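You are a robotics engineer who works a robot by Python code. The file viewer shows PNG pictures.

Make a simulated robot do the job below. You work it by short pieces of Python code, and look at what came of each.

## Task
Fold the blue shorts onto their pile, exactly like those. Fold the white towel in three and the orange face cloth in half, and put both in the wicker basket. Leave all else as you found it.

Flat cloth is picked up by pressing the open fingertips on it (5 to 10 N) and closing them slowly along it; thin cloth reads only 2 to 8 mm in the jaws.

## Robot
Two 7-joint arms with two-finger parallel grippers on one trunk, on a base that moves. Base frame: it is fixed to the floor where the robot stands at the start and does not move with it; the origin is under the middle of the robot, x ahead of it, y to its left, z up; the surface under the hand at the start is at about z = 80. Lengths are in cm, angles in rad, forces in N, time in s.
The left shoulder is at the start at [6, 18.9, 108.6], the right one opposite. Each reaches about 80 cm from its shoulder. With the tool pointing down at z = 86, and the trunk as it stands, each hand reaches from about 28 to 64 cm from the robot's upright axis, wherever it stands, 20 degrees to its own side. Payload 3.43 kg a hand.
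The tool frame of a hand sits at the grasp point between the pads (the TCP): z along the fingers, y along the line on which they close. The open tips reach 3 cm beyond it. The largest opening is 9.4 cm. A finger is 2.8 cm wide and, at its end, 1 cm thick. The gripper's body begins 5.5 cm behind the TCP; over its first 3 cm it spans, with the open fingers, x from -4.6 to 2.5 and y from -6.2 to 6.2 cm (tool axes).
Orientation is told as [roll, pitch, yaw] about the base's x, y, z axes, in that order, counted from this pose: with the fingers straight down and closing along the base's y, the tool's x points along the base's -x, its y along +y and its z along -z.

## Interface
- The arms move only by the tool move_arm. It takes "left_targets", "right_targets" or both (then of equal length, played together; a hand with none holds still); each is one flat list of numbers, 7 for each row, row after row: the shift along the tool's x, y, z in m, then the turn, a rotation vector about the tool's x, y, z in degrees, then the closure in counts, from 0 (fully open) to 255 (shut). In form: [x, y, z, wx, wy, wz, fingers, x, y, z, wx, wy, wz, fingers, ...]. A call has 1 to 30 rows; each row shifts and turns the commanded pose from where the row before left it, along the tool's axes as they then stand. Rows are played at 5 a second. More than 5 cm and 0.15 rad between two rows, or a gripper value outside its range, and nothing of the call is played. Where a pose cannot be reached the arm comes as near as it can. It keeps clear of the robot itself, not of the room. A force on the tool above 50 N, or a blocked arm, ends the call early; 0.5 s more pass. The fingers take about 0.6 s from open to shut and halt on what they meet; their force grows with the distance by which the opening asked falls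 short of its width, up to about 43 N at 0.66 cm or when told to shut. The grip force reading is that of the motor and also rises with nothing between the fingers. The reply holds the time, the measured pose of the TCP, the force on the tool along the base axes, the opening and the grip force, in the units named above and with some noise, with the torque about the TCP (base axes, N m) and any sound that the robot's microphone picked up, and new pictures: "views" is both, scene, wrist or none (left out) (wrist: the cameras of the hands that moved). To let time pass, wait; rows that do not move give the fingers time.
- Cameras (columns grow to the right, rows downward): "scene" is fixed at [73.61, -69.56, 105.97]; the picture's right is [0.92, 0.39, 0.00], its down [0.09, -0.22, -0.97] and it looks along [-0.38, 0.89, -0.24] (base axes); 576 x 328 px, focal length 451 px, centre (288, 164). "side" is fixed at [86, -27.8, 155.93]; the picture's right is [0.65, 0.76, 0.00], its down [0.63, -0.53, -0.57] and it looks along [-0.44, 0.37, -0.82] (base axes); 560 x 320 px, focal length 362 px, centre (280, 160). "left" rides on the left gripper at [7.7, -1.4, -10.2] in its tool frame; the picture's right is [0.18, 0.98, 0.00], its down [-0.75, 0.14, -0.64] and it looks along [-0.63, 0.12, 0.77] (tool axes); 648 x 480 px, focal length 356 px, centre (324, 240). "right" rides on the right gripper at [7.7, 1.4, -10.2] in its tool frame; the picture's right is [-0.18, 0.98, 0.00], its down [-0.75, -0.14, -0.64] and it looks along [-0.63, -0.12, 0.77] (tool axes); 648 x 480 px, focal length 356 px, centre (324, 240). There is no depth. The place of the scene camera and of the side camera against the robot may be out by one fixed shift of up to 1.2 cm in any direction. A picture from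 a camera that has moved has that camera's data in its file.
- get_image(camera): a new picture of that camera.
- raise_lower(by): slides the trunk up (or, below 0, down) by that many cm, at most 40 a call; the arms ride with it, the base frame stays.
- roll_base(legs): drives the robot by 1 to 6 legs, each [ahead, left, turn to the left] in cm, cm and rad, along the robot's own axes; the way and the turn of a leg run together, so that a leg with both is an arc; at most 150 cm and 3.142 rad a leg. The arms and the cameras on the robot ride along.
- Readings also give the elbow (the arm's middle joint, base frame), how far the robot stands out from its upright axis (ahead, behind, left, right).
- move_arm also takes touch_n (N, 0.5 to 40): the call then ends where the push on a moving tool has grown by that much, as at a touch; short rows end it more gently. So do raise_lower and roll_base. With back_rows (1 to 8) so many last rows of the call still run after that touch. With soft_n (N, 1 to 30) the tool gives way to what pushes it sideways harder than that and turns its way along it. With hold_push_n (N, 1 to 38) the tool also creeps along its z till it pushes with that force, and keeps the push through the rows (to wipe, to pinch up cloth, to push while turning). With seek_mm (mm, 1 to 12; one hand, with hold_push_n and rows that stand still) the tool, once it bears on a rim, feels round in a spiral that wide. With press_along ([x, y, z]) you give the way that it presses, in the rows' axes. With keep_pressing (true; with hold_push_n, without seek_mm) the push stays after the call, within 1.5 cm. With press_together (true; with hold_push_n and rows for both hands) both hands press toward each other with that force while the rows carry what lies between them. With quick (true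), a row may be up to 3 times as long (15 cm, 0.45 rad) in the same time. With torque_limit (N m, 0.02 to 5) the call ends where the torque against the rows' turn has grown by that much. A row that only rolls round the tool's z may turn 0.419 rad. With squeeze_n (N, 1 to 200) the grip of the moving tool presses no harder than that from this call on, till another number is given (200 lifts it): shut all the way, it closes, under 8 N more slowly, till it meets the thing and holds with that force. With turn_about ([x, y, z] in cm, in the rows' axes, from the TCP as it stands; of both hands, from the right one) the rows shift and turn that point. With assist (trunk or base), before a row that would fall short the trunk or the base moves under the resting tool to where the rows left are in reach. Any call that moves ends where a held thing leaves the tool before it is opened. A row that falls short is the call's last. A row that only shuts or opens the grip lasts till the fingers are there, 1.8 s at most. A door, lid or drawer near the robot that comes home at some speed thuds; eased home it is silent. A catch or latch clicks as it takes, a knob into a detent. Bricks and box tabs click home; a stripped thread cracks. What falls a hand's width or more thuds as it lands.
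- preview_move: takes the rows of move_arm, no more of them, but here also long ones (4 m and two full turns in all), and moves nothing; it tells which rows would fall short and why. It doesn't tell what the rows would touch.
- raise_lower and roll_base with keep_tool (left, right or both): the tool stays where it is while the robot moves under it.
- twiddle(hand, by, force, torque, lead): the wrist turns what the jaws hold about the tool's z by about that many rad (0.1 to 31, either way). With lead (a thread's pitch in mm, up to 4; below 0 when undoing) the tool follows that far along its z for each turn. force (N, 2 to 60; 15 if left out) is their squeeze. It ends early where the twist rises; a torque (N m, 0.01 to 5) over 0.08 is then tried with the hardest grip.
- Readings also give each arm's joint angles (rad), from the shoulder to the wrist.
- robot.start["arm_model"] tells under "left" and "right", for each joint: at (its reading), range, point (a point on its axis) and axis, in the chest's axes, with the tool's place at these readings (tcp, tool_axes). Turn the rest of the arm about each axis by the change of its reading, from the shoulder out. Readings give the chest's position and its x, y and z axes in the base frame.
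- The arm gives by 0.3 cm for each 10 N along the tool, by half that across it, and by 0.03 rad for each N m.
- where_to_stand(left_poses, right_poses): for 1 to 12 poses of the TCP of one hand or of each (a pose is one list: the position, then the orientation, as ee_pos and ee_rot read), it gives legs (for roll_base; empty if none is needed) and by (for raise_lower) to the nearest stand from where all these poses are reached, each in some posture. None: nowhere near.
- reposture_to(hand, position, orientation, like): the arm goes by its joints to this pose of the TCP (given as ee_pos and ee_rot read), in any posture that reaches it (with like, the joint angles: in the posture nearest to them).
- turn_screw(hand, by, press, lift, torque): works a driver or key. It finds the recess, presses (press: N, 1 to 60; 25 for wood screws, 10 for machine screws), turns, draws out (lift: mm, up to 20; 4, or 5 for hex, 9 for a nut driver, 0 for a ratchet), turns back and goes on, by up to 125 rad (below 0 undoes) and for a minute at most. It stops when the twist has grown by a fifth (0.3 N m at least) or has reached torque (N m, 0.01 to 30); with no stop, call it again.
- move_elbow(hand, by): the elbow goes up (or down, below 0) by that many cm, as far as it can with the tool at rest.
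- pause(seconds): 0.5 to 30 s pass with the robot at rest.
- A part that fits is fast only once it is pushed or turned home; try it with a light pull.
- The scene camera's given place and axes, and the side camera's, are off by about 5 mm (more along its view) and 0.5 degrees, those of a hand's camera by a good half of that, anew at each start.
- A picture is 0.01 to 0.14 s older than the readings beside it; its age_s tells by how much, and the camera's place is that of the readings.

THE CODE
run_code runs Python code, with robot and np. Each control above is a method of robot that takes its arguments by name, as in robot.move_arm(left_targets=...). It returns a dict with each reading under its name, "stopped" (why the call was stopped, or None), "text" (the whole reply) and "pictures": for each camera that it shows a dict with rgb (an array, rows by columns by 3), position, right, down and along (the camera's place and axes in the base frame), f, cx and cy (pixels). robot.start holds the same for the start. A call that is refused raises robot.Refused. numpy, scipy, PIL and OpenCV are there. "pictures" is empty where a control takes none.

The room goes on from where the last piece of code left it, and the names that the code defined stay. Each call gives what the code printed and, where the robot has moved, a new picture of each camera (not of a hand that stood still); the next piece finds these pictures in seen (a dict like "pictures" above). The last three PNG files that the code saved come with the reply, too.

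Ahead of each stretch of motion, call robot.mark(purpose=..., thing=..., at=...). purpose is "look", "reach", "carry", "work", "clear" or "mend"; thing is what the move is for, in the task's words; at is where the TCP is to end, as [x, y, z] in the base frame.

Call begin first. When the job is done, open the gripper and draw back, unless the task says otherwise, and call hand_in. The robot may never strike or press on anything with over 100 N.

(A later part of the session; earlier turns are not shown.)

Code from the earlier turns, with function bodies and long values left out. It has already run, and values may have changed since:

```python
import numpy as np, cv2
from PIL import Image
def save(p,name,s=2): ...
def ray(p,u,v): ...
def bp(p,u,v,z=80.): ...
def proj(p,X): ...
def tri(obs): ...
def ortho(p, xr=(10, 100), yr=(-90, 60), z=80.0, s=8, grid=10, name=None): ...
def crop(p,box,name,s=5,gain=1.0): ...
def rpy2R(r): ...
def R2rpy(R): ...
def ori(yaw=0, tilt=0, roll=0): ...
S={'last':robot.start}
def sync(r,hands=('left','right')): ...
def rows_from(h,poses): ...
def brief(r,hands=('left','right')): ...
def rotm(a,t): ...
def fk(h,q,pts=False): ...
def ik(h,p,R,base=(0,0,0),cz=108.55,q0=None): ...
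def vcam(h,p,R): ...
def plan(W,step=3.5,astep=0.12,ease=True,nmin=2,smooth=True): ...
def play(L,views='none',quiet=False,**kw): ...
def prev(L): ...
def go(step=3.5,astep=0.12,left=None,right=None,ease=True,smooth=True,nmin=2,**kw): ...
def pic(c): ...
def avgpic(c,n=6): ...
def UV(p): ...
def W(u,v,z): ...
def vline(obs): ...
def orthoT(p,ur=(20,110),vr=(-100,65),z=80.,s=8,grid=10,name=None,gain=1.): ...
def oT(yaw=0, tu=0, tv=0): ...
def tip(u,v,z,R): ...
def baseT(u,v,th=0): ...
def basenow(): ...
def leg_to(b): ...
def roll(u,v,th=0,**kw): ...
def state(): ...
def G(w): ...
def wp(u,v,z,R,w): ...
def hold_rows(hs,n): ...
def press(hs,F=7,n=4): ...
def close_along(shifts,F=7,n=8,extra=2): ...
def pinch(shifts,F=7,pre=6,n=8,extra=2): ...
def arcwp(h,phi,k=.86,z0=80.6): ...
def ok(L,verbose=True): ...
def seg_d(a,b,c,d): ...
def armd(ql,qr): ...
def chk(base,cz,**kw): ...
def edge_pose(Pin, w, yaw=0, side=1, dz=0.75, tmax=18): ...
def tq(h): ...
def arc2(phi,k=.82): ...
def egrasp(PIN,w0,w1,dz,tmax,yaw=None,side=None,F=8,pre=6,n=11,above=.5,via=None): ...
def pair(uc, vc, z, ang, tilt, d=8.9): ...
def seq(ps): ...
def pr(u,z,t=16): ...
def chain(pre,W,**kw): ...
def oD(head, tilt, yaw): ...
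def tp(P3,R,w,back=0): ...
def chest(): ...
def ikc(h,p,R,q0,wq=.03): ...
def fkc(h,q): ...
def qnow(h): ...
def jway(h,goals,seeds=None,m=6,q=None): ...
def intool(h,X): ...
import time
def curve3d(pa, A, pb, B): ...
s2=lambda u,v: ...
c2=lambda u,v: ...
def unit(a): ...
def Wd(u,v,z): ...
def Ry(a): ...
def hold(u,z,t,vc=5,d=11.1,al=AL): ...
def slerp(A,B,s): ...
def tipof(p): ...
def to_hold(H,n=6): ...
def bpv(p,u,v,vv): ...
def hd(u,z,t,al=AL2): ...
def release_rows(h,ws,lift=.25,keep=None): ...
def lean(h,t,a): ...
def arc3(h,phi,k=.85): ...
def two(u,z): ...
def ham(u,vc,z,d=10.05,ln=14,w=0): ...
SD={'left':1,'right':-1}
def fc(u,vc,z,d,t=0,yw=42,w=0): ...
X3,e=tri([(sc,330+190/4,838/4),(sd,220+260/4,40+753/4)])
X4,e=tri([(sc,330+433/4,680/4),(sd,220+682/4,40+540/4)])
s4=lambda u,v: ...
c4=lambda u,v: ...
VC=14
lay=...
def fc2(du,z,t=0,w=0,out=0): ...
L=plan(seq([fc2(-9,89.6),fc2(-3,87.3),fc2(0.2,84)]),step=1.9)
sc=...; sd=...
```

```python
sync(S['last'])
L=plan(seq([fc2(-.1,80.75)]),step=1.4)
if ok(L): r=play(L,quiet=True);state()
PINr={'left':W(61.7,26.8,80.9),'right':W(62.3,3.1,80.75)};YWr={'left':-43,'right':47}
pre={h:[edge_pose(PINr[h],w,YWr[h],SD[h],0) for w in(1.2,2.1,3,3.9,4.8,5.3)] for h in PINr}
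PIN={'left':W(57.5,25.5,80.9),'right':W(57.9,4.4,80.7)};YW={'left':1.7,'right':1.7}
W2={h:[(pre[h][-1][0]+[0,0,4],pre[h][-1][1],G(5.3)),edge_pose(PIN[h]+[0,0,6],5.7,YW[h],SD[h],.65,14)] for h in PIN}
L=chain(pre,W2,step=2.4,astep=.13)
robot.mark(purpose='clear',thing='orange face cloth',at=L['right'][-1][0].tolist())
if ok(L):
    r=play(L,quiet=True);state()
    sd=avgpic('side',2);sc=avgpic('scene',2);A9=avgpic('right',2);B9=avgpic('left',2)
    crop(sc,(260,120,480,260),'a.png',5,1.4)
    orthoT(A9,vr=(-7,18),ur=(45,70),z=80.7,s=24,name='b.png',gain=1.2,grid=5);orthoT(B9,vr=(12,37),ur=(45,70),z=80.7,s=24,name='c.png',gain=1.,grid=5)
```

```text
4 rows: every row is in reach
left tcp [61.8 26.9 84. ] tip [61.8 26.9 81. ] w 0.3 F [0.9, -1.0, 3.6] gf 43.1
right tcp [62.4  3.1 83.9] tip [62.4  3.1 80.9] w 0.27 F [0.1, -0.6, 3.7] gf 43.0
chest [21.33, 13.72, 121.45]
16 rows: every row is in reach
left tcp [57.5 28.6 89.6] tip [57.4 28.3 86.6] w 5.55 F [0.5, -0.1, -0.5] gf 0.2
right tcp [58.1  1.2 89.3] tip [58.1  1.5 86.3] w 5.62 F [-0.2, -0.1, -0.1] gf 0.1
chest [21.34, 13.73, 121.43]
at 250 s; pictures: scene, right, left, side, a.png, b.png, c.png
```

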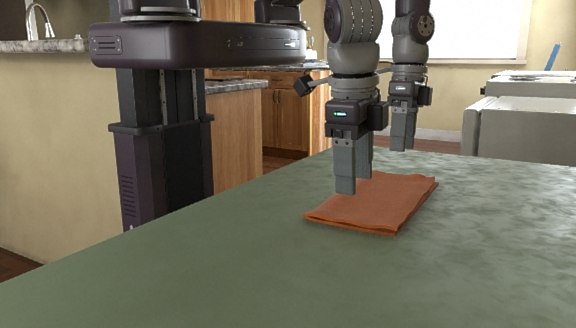

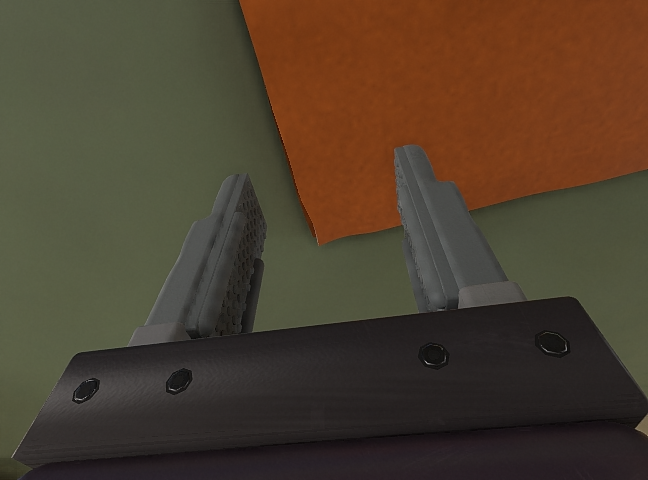

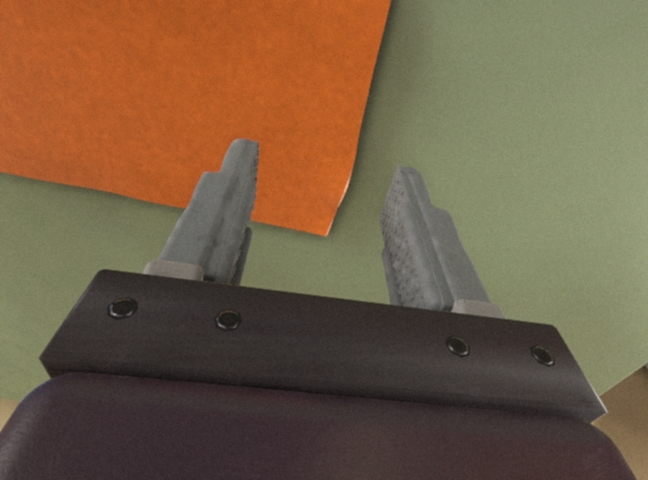

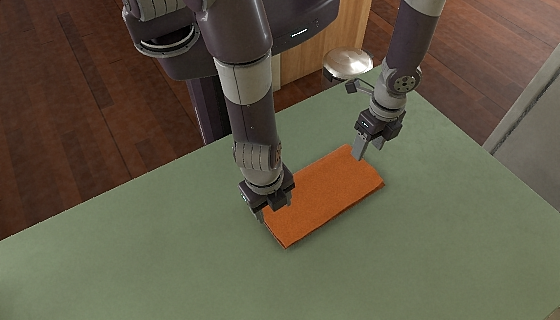

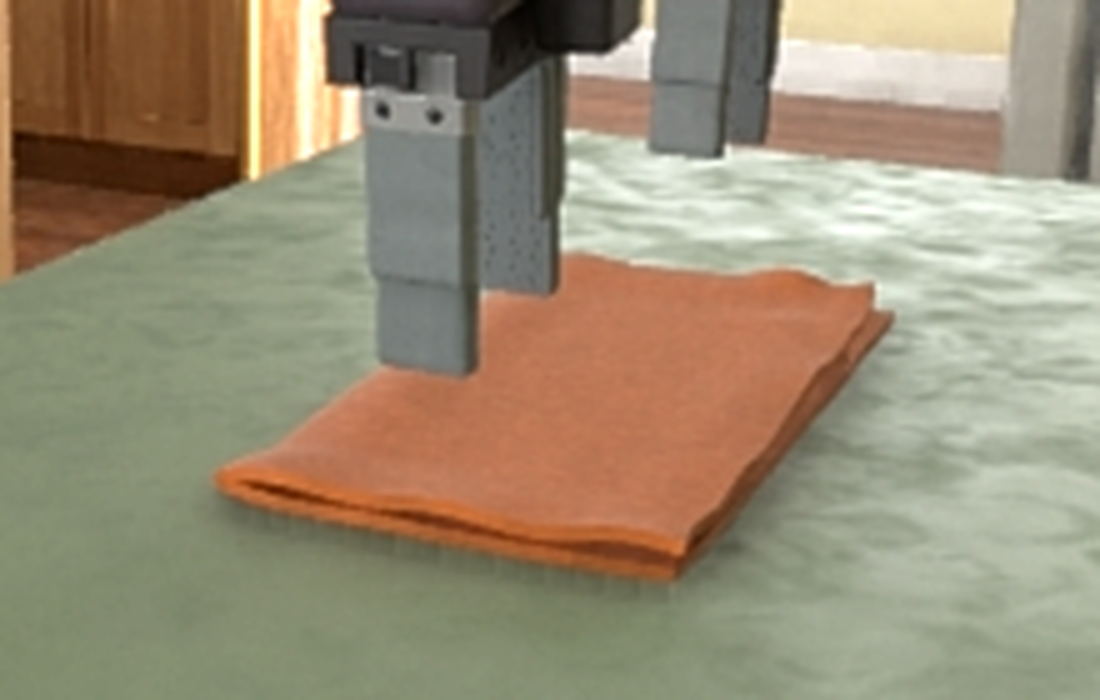

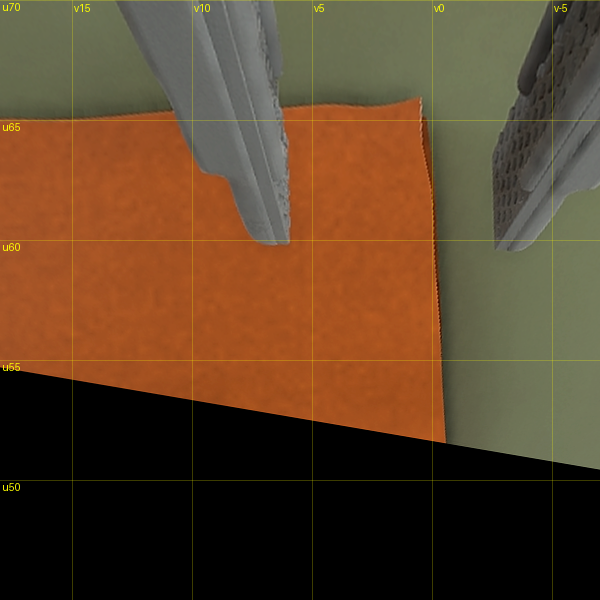

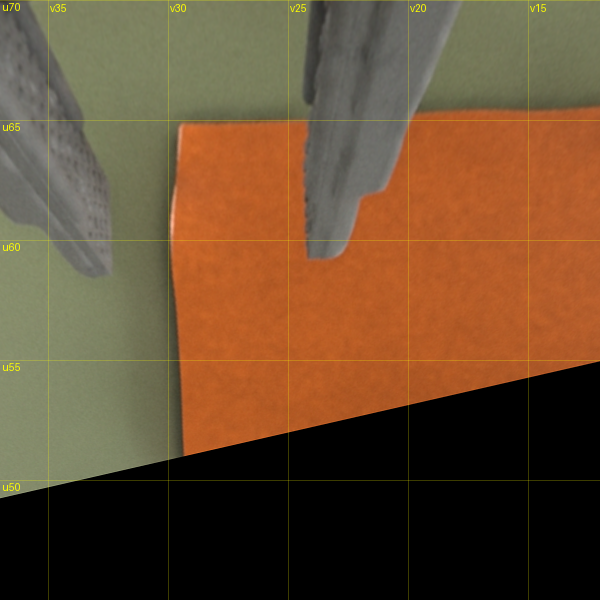

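```python
sync(S['last'])
PIN={'left':W(60.5,25.4,80.85),'right':W(61.1,4.3,80.65)}
robot.mark(purpose='reach',thing='orange face cloth',at=W(61.1,3.8,83.5).tolist())
up=np.array([0,0,.5])
L=plan({h:[edge_pose(PIN[h]+up,5.6,YW[h],SD[h],.68,14)] for h in PIN},step=2.2)
if ok(L):
    r=play(L,quiet=True);L={}
    for h in PIN:
        a=[edge_pose(PIN[h]+up,w,YW[h],SD[h],.68,14) for w in np.linspace(5.6,1.1,10)]
        L[h]=[a[0]]*6+a[1:]+[(a[-1][0],a[-1][1],255)]*3
    if ok(L): r=play(L,hold_push_n=7,squeeze_n=18,quiet=True);state();print(r['stopped'])
sc=avgpic('scene',2);crop(sc,(260,120,480,260),'a.png',5,1.4)
```

```text
5 rows: every row is in reach
18 rows: every row is in reach
left tcp [60.4 26.6 83.5] tip [60.4 25.8 80.6] w 1.48 F [-0.1, 0.8, 7.0] gf 15.8
right tcp [61.1  3.3 83.4] tip [61.   4.  80.5] w 1.33 F [-1.5, -1.2, 6.6] gf 16.2
chest [21.26, 13.74, 121.43]
None
at 256 s; pictures: scene, right, left, side, a.png
```

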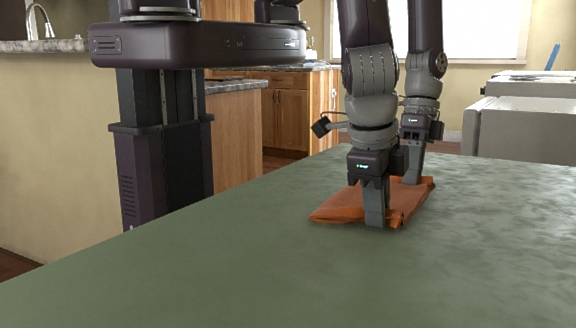

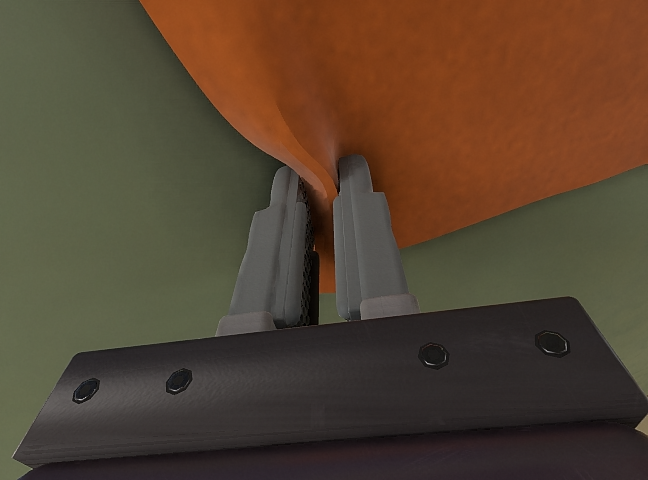

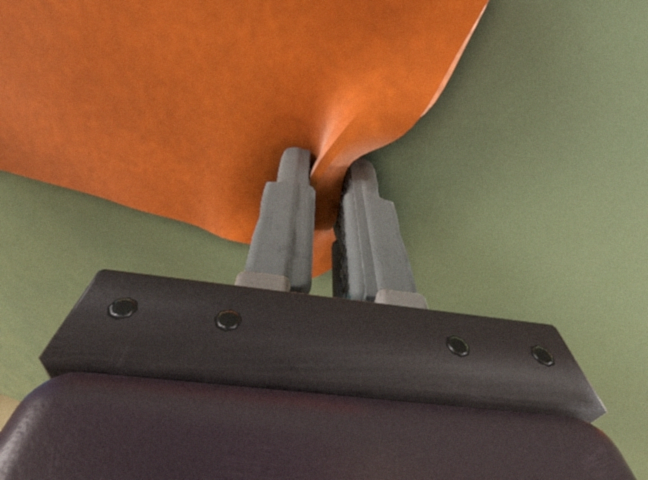

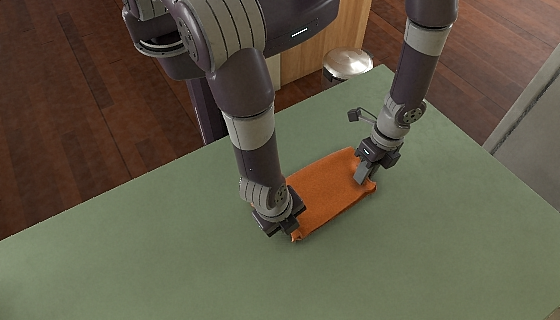

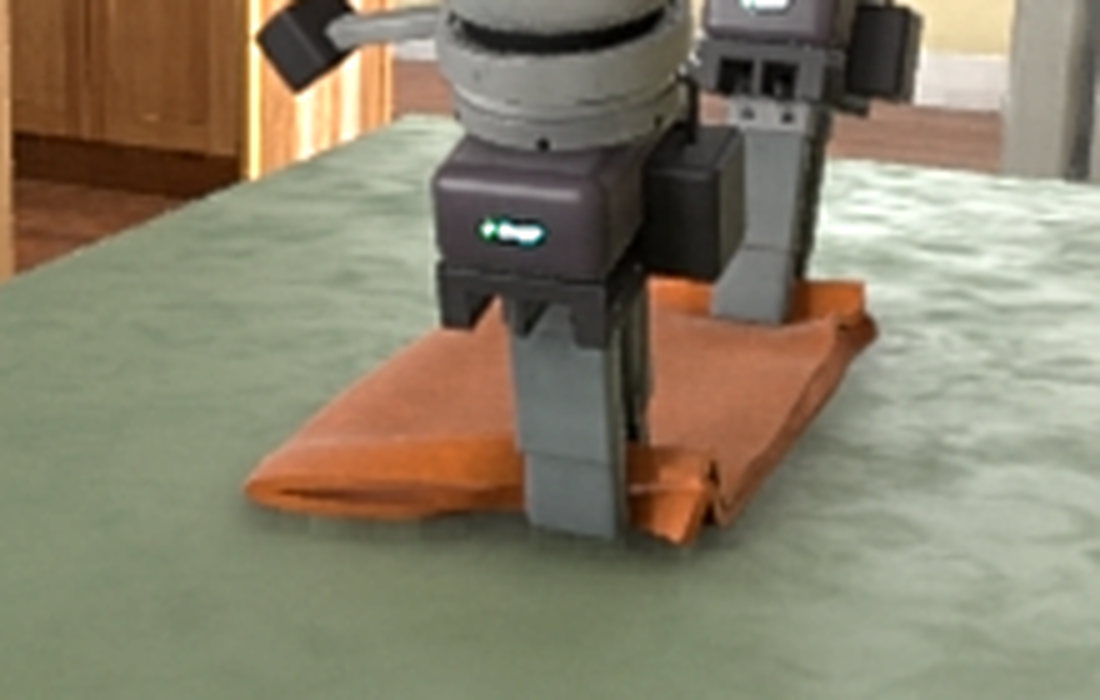

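```python
sync(S['last'])
L=plan(seq([ham(61,13.5,90,10.9,13),ham(65,9,103,10.9,12)]),step=2.8)
robot.mark(purpose='carry',thing='orange face cloth',at=W(81,-73.5,84.6).tolist())
if ok(L):
    r=play(L,quiet=True);state();print(r['stopped'])
    time.sleep(1);sc=pic('scene');sd=pic('side');crop(sc,(300,0,520,200),'a.png',4,1.4);crop(sd,(200,100,420,300),'b.png',4,1.2)
```

```text
11 rows: every row is in reach
left tcp [ 65.   20.4 105.7] tip [ 65.   19.8 102.8] w 1.41 F [0.0, -0.3, -0.5] gf 15.7
right tcp [ 65.   -2.5 105.7] tip [ 65.   -1.9 102.7] w 1.29 F [-0.8, 0.0, -0.8] gf 16.3
chest [21.37, 13.69, 121.43]
None
at 259 s; pictures: scene, right, left, side, a.png, b.png
```

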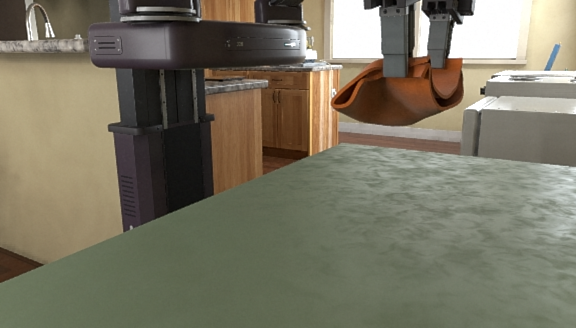

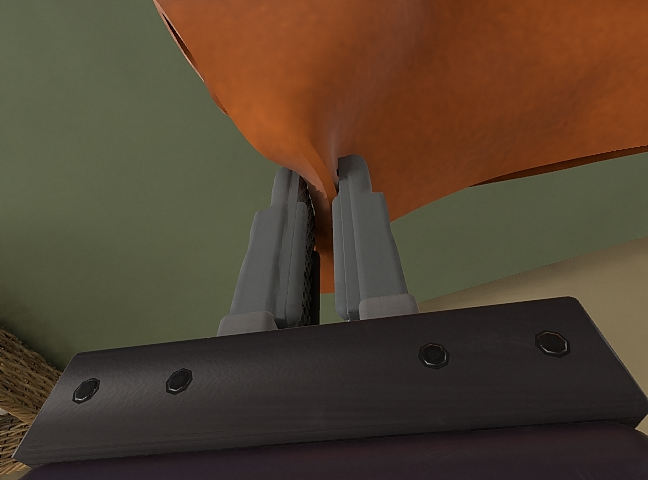

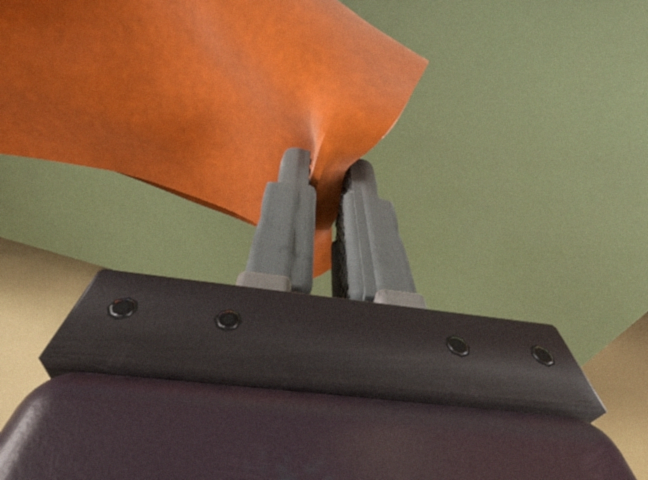

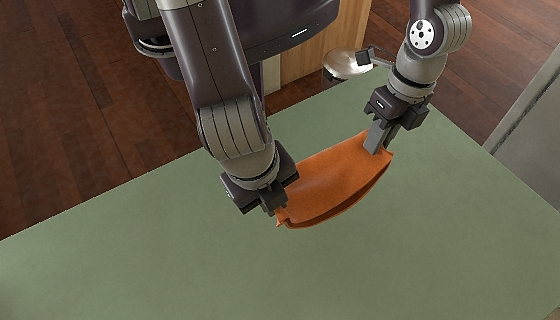

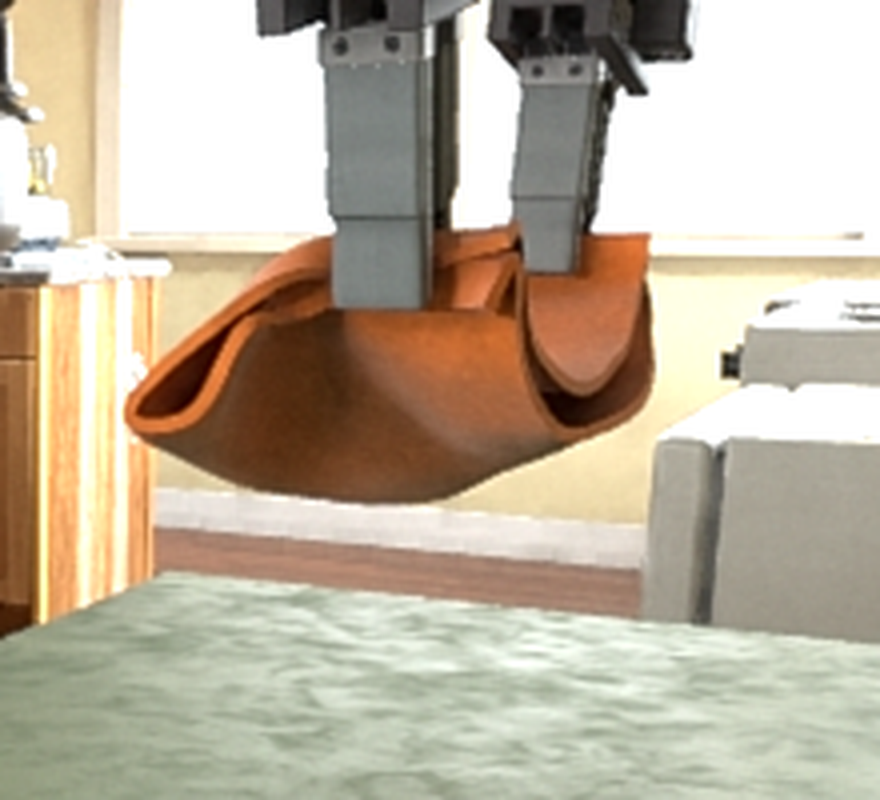

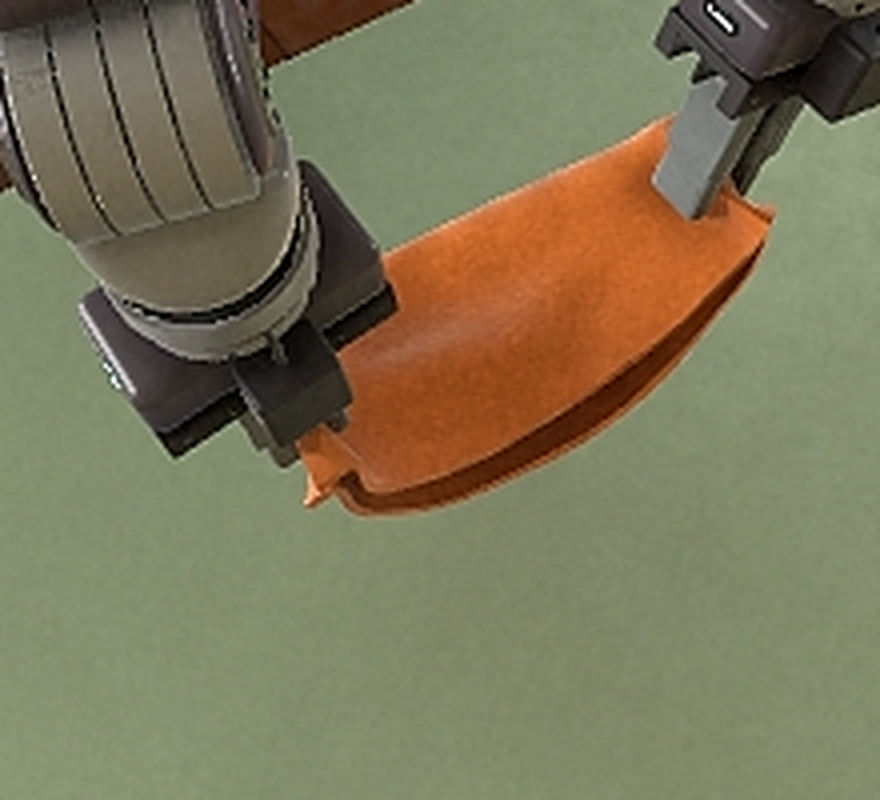

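```python
sync(S['last'])
print(state())
save(pic('scene')['rgb'],'a.png') if False else None
```

```text
left tcp [ 65.   20.4 105.7] tip [ 65.   19.8 102.8] w 1.41 F [0.0, -0.3, -0.5] gf 15.7
right tcp [ 65.   -2.5 105.7] tip [ 65.   -1.9 102.7] w 1.29 F [-0.8, 0.0, -0.8] gf 16.3
chest [21.37, 13.69, 121.43]
None
at 259 s; pictures: none, as the robot has not moved
```

```python
p=avgpic('scene',4);Image.fromarray(p['rgb'].astype('u1')).resize((1152,656),Image.LANCZOS).save('a.png')
p=avgpic('side',4);Image.fromarray(p['rgb'].astype('u1')).resize((1120,640),Image.LANCZOS).save('b.png')
```

```text
at 259 s; pictures: a.png, b.png
```

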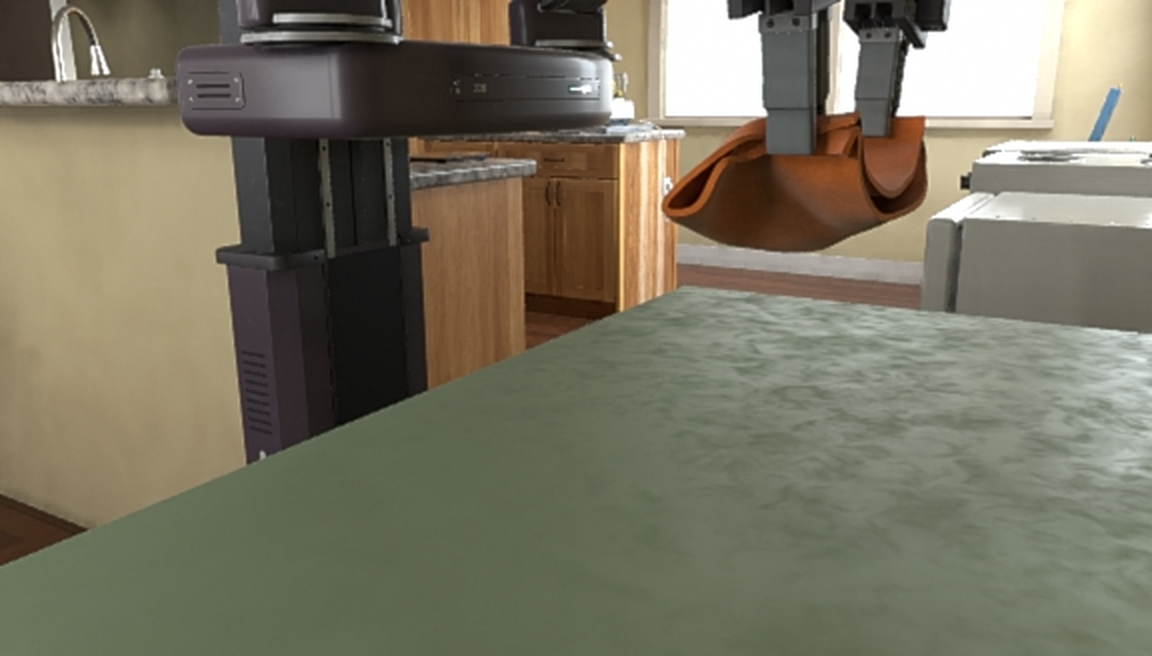

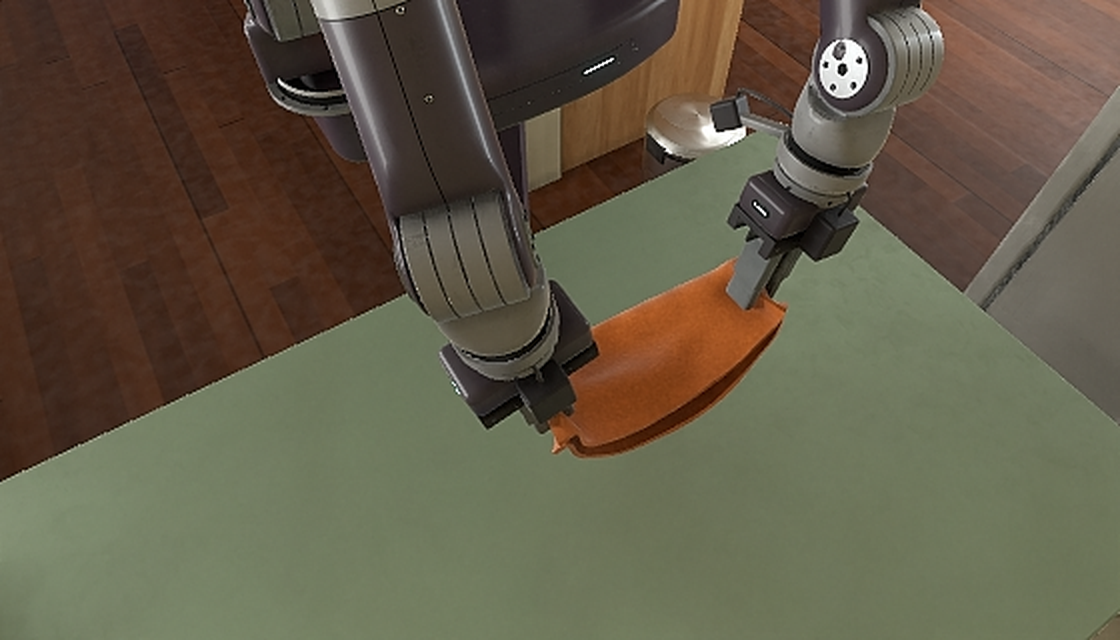

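```python
robot.mark(purpose='carry',thing='orange face cloth',at=[float(x) for x in W(77.4,-62,105.7)])
r=roll(31,-54.5)
state()
for c,n in (('left','a.png'),('right','b.png')):
    p=avgpic(c,4);Image.fromarray(p['rgb'].astype('u1')).save(n)
```

```text
base uv [ 31.8 -53.5   0. ] 0.7 stopped None t 263.3
left tcp [ 77.6 -48.7 105.7] tip [ 77.6 -49.3 102.8] w 1.41 F [0.2, -0.5, -0.3] gf 15.8
right tcp [ 78.  -71.6 105.7] tip [ 78.  -71.  102.8] w 1.29 F [-0.8, 0.2, -0.6] gf 16.3
chest [24.16, -57.17, 121.45]
at 264 s; pictures: scene, right, left, side, a.png, b.png
```

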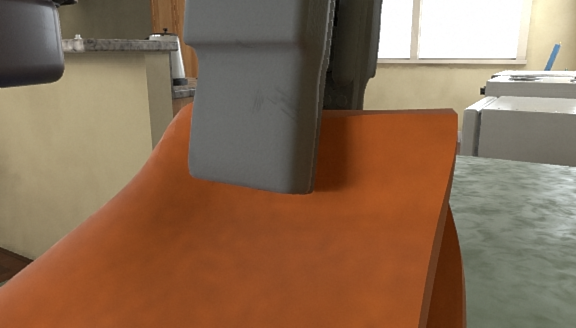

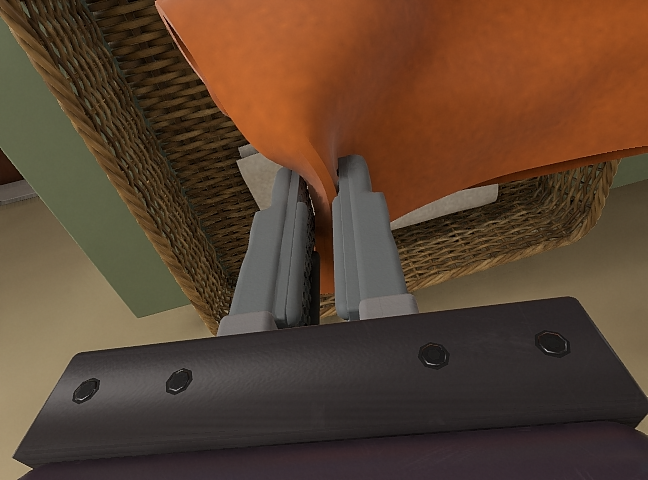

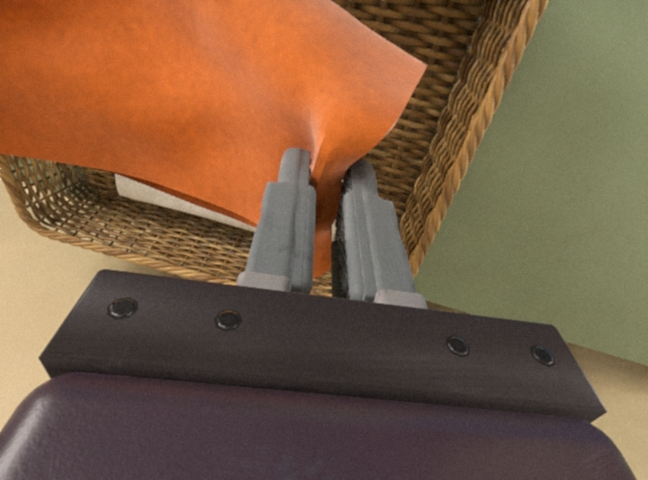

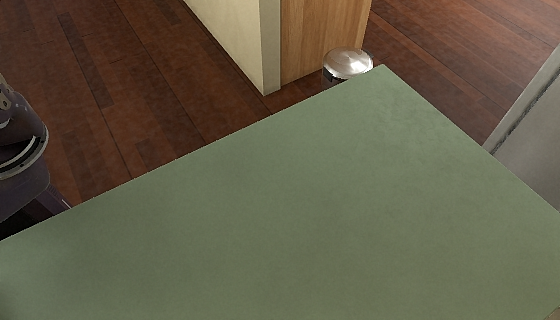

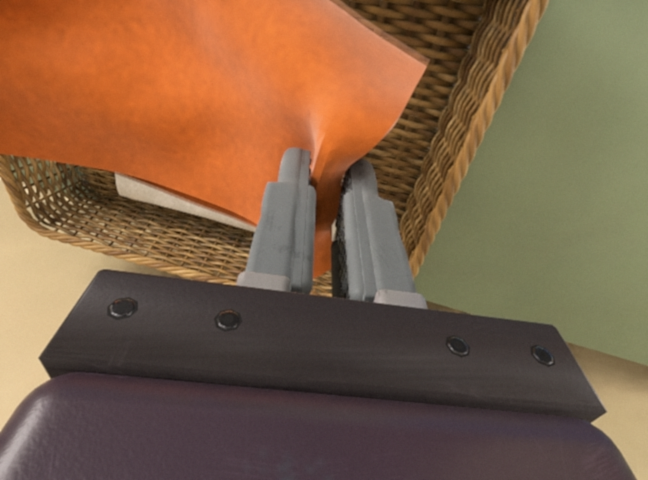

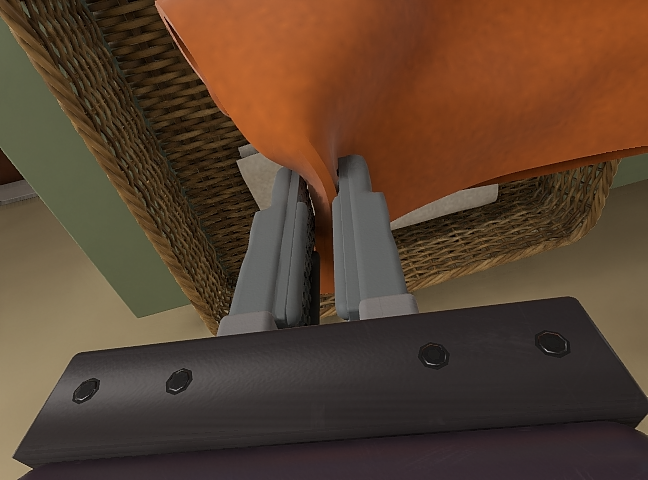

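```python
pl=avgpic('left',4);pr=avgpic('right',4)
orthoT(pl,(55,110),(-95,-30),z=89.4,s=12,grid=5,name='a.png',gain=1.2)
orthoT(pr,(55,110),(-95,-30),z=89.4,s=12,grid=5,name='b.png',gain=1.5)
```

```text
at 264 s; pictures: a.png, b.png
```

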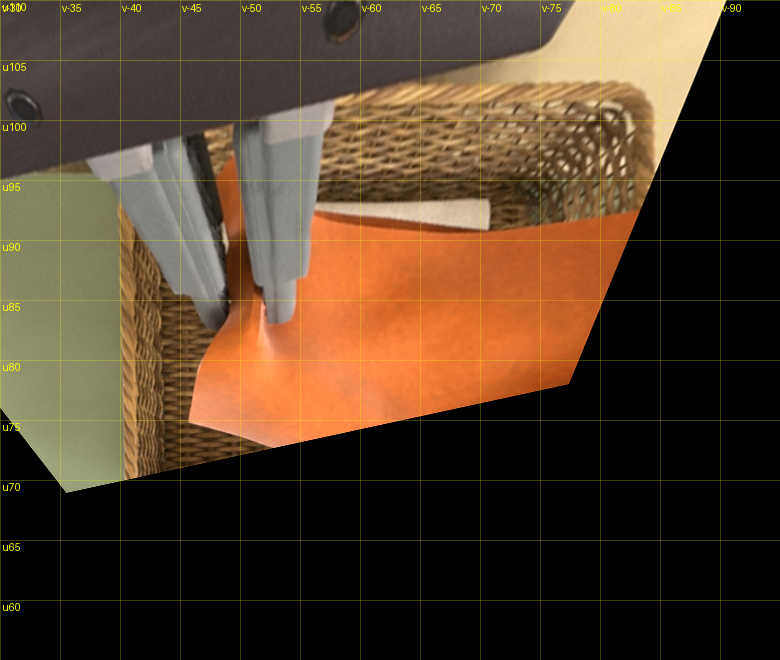

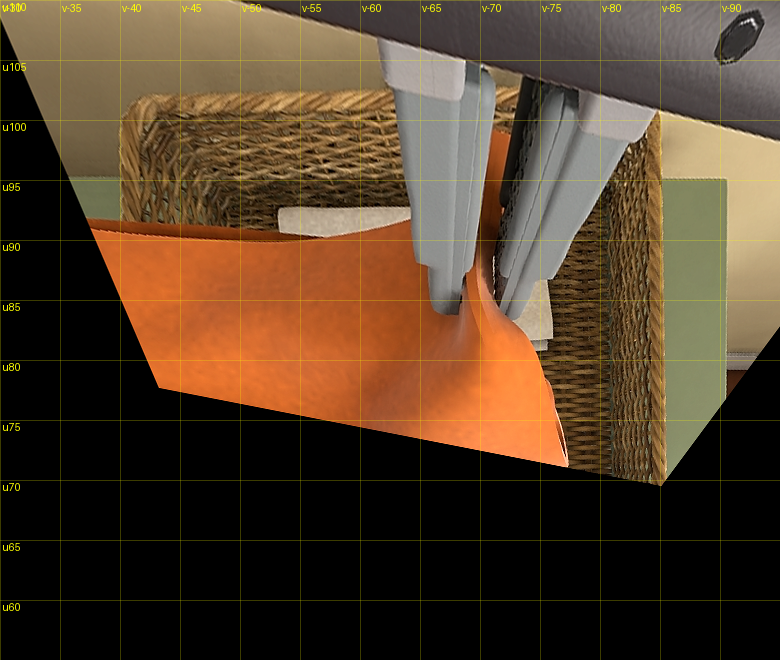

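```python
vc=-62.6
L=plan(seq([ham(80.9,vc,97.5,10.9,12),ham(80.1,vc,90,10.9,12),ham(80.7,vc,82.8,11.0,10)]),step=2.2)
if ok(L):
    robot.mark(purpose='carry',thing='orange face cloth',at=[float(x) for x in W(80.7,vc,85.8)])
    r=play(L,quiet=True);print(r['stopped']);state()
```

```text
12 rows: every row is in reach
None
left tcp [ 80.8 -51.1  85.7] tip [ 80.8 -51.6  82.7] w 1.41 F [0.2, -0.1, 0.1] gf 16.2
right tcp [ 80.8 -74.2  85.7] tip [ 80.7 -73.7  82.8] w 1.29 F [-1.0, -0.1, 0.4] gf 16.4
chest [24.22, -57.29, 121.42]
at 268 s; pictures: scene, right, left, side
```

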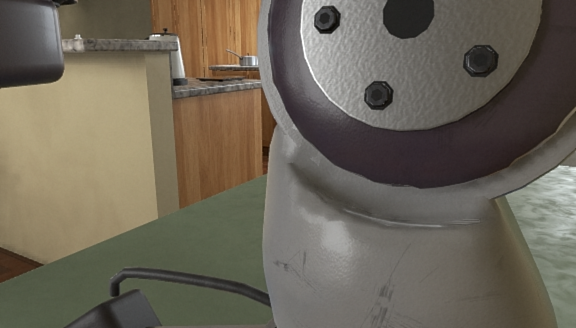

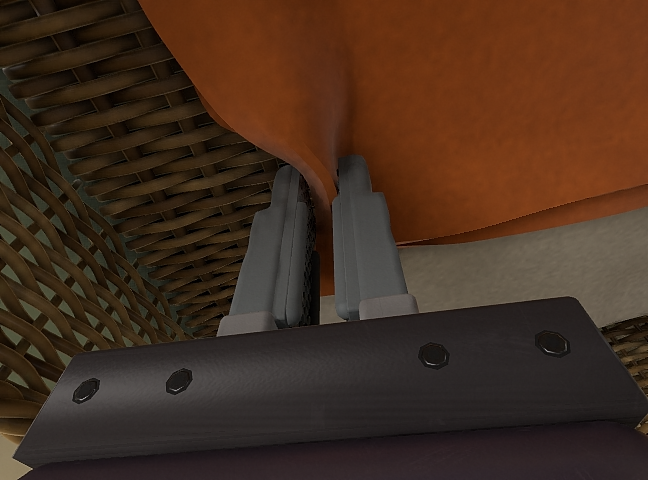

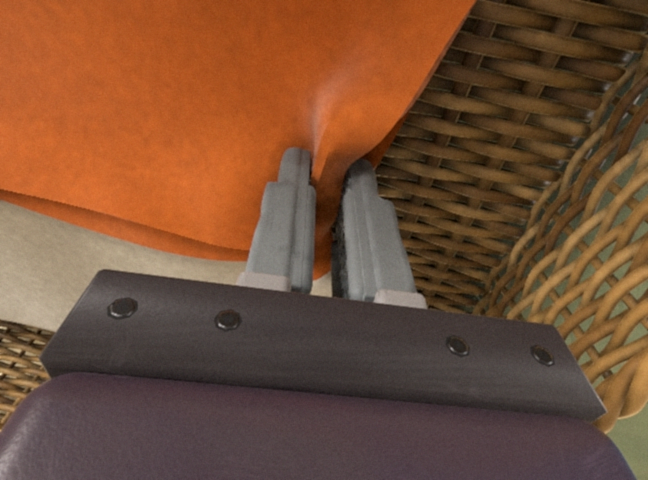

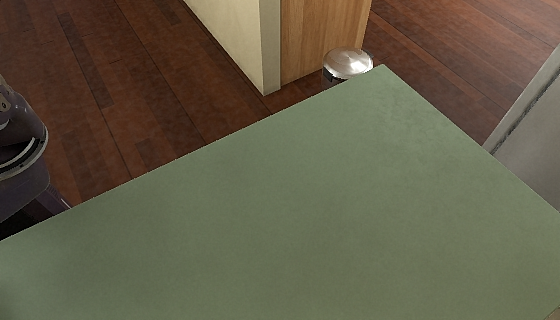

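```python
u0,z0=80.7,82.8
pre=seq([ham(u0,vc,z0,10.95+(w-1.2)/2,ln,w) for w,ln in((2,9),(3,7),(4,5),(4.7,3))])
L=chain(pre,seq([ham(u0,vc,88.5,12.7,2,4.7),ham(78,vc,96,12.5,0,5.5),ham(70,-61.5,103,12,0,7)]),step=3)
if ok(L):
    robot.mark(purpose='clear',thing='orange face cloth',at=[float(x) for x in W(70,-61.5,106)])
    r=play(L,quiet=True,squeeze_n=200);print(r['stopped']);state()
    pl=avgpic('left',4);pr=avgpic('right',4)
    orthoT(pl,(60,105),(-90,-35),z=82.3,s=14,grid=5,name='a.png',gain=1.2)
    orthoT(pr,(60,105),(-90,-35),z=82.3,s=14,grid=5,name='b.png',gain=1.5)
```

```text
14 rows: every row is in reach
None
left tcp [ 70.1 -49.5 106. ] tip [ 70.1 -49.5 103. ] w 7.11 F [0.2, -0.3, -0.1] gf 0.0
right tcp [ 70.1 -73.7 106. ] tip [ 70.1 -73.7 103. ] w 7.07 F [-0.8, -0.1, 0.0] gf 0.0
chest [24.15, -57.26, 121.43]
at 271 s; pictures: scene, right, left, side, a.png, b.png
```

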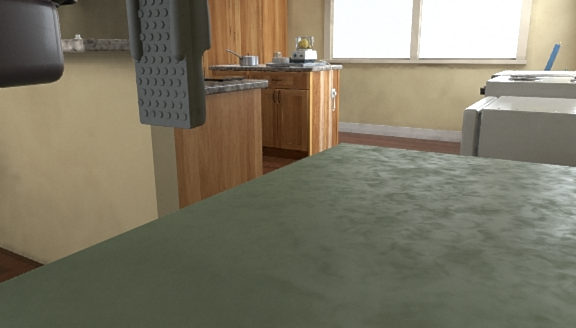

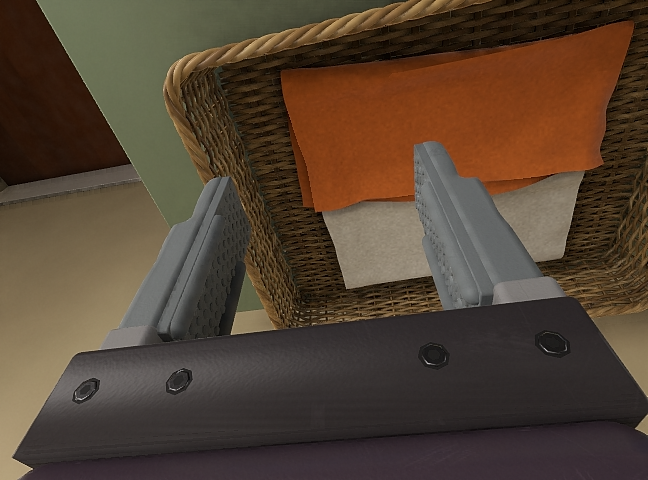

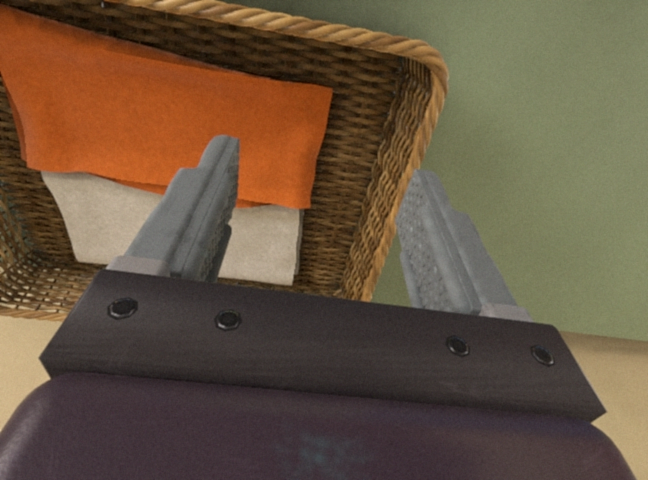

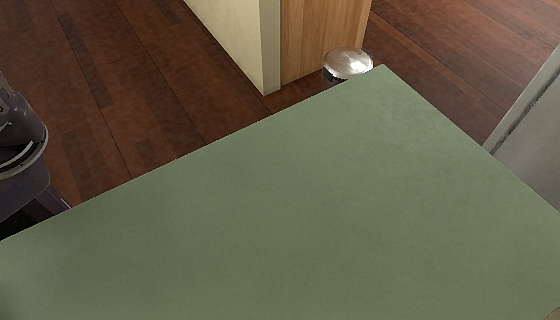

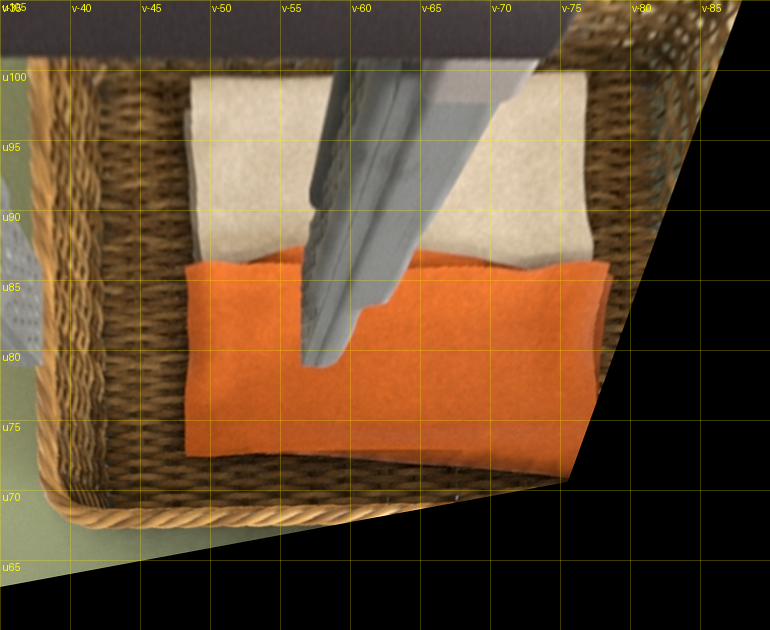

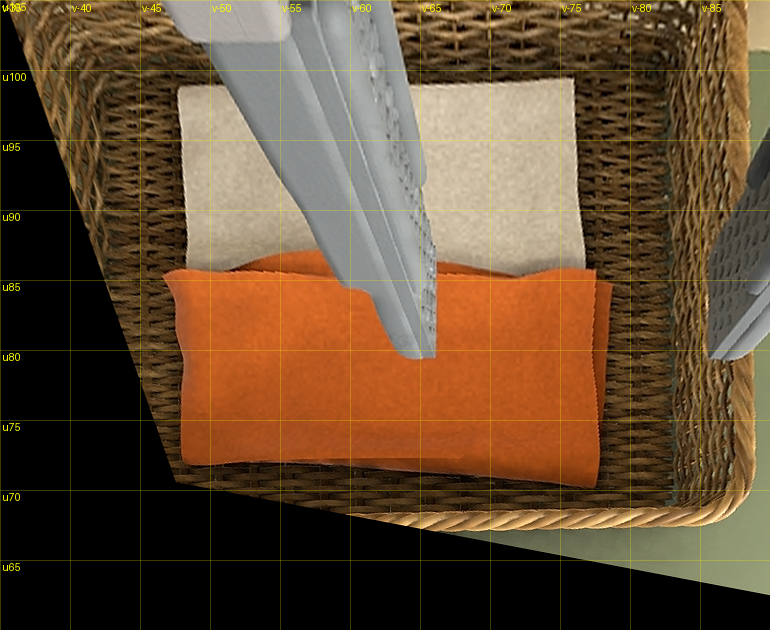

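```python
pl=avgpic('left',8);pr=avgpic('right',8)
def cz(p,box,s,g,n):
    im=Image.fromarray(np.clip(p['rgb']*g,0,255).astype('u1')).crop(box);im.resize((im.width*s,im.height*s),Image.LANCZOS).save(n)
cz(pl,(0,0,380,310),3,1.15,'a.png');cz(pr,(260,0,648,310),3,1.6,'b.png')
import glob,os
fs=sorted(glob.glob('*.png'),key=os.path.getmtime);print([(f,int(time.time()-os.path.getmtime(f))) for f in fs][-25:])
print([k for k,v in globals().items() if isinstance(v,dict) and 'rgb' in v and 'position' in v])
for k,v in list(globals().items()):
    if isinstance(v,dict) and 'rgb' in v and 'position' in v: print(k,UV(np.array(v['position'])))
print(S['last']['text'])
```

```text
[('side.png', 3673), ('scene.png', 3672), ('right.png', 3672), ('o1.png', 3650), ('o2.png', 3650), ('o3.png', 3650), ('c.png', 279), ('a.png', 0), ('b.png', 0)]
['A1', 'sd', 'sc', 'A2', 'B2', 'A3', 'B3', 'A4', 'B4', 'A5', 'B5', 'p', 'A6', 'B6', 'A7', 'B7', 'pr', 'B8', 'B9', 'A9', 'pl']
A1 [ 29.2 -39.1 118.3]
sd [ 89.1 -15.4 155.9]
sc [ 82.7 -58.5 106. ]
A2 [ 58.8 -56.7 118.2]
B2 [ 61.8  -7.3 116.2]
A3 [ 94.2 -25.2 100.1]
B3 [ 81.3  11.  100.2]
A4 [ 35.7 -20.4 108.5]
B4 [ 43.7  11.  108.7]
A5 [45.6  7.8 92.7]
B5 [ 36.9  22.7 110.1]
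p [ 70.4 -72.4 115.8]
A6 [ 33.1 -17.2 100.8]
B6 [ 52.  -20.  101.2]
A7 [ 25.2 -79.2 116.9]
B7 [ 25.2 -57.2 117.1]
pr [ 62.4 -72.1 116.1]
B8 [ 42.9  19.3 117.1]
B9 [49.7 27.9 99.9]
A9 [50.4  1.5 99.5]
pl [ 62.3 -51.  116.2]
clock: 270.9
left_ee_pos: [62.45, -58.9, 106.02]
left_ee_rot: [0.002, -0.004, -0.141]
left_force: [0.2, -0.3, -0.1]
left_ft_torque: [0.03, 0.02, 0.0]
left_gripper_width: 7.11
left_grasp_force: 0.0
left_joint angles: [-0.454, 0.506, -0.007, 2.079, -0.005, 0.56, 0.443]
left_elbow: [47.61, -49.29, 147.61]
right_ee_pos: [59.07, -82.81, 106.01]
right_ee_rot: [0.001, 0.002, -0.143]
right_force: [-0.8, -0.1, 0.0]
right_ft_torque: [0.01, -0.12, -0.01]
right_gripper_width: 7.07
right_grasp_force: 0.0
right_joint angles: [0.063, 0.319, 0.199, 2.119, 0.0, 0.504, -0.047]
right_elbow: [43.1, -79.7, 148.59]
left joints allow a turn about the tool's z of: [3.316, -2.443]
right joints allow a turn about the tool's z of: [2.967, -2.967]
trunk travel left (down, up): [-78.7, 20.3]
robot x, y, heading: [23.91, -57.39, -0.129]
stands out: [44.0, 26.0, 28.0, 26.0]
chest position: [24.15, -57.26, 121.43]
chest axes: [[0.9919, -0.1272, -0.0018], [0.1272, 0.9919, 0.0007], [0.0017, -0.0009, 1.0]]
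at 271 s; pictures: a.png, b.png
```

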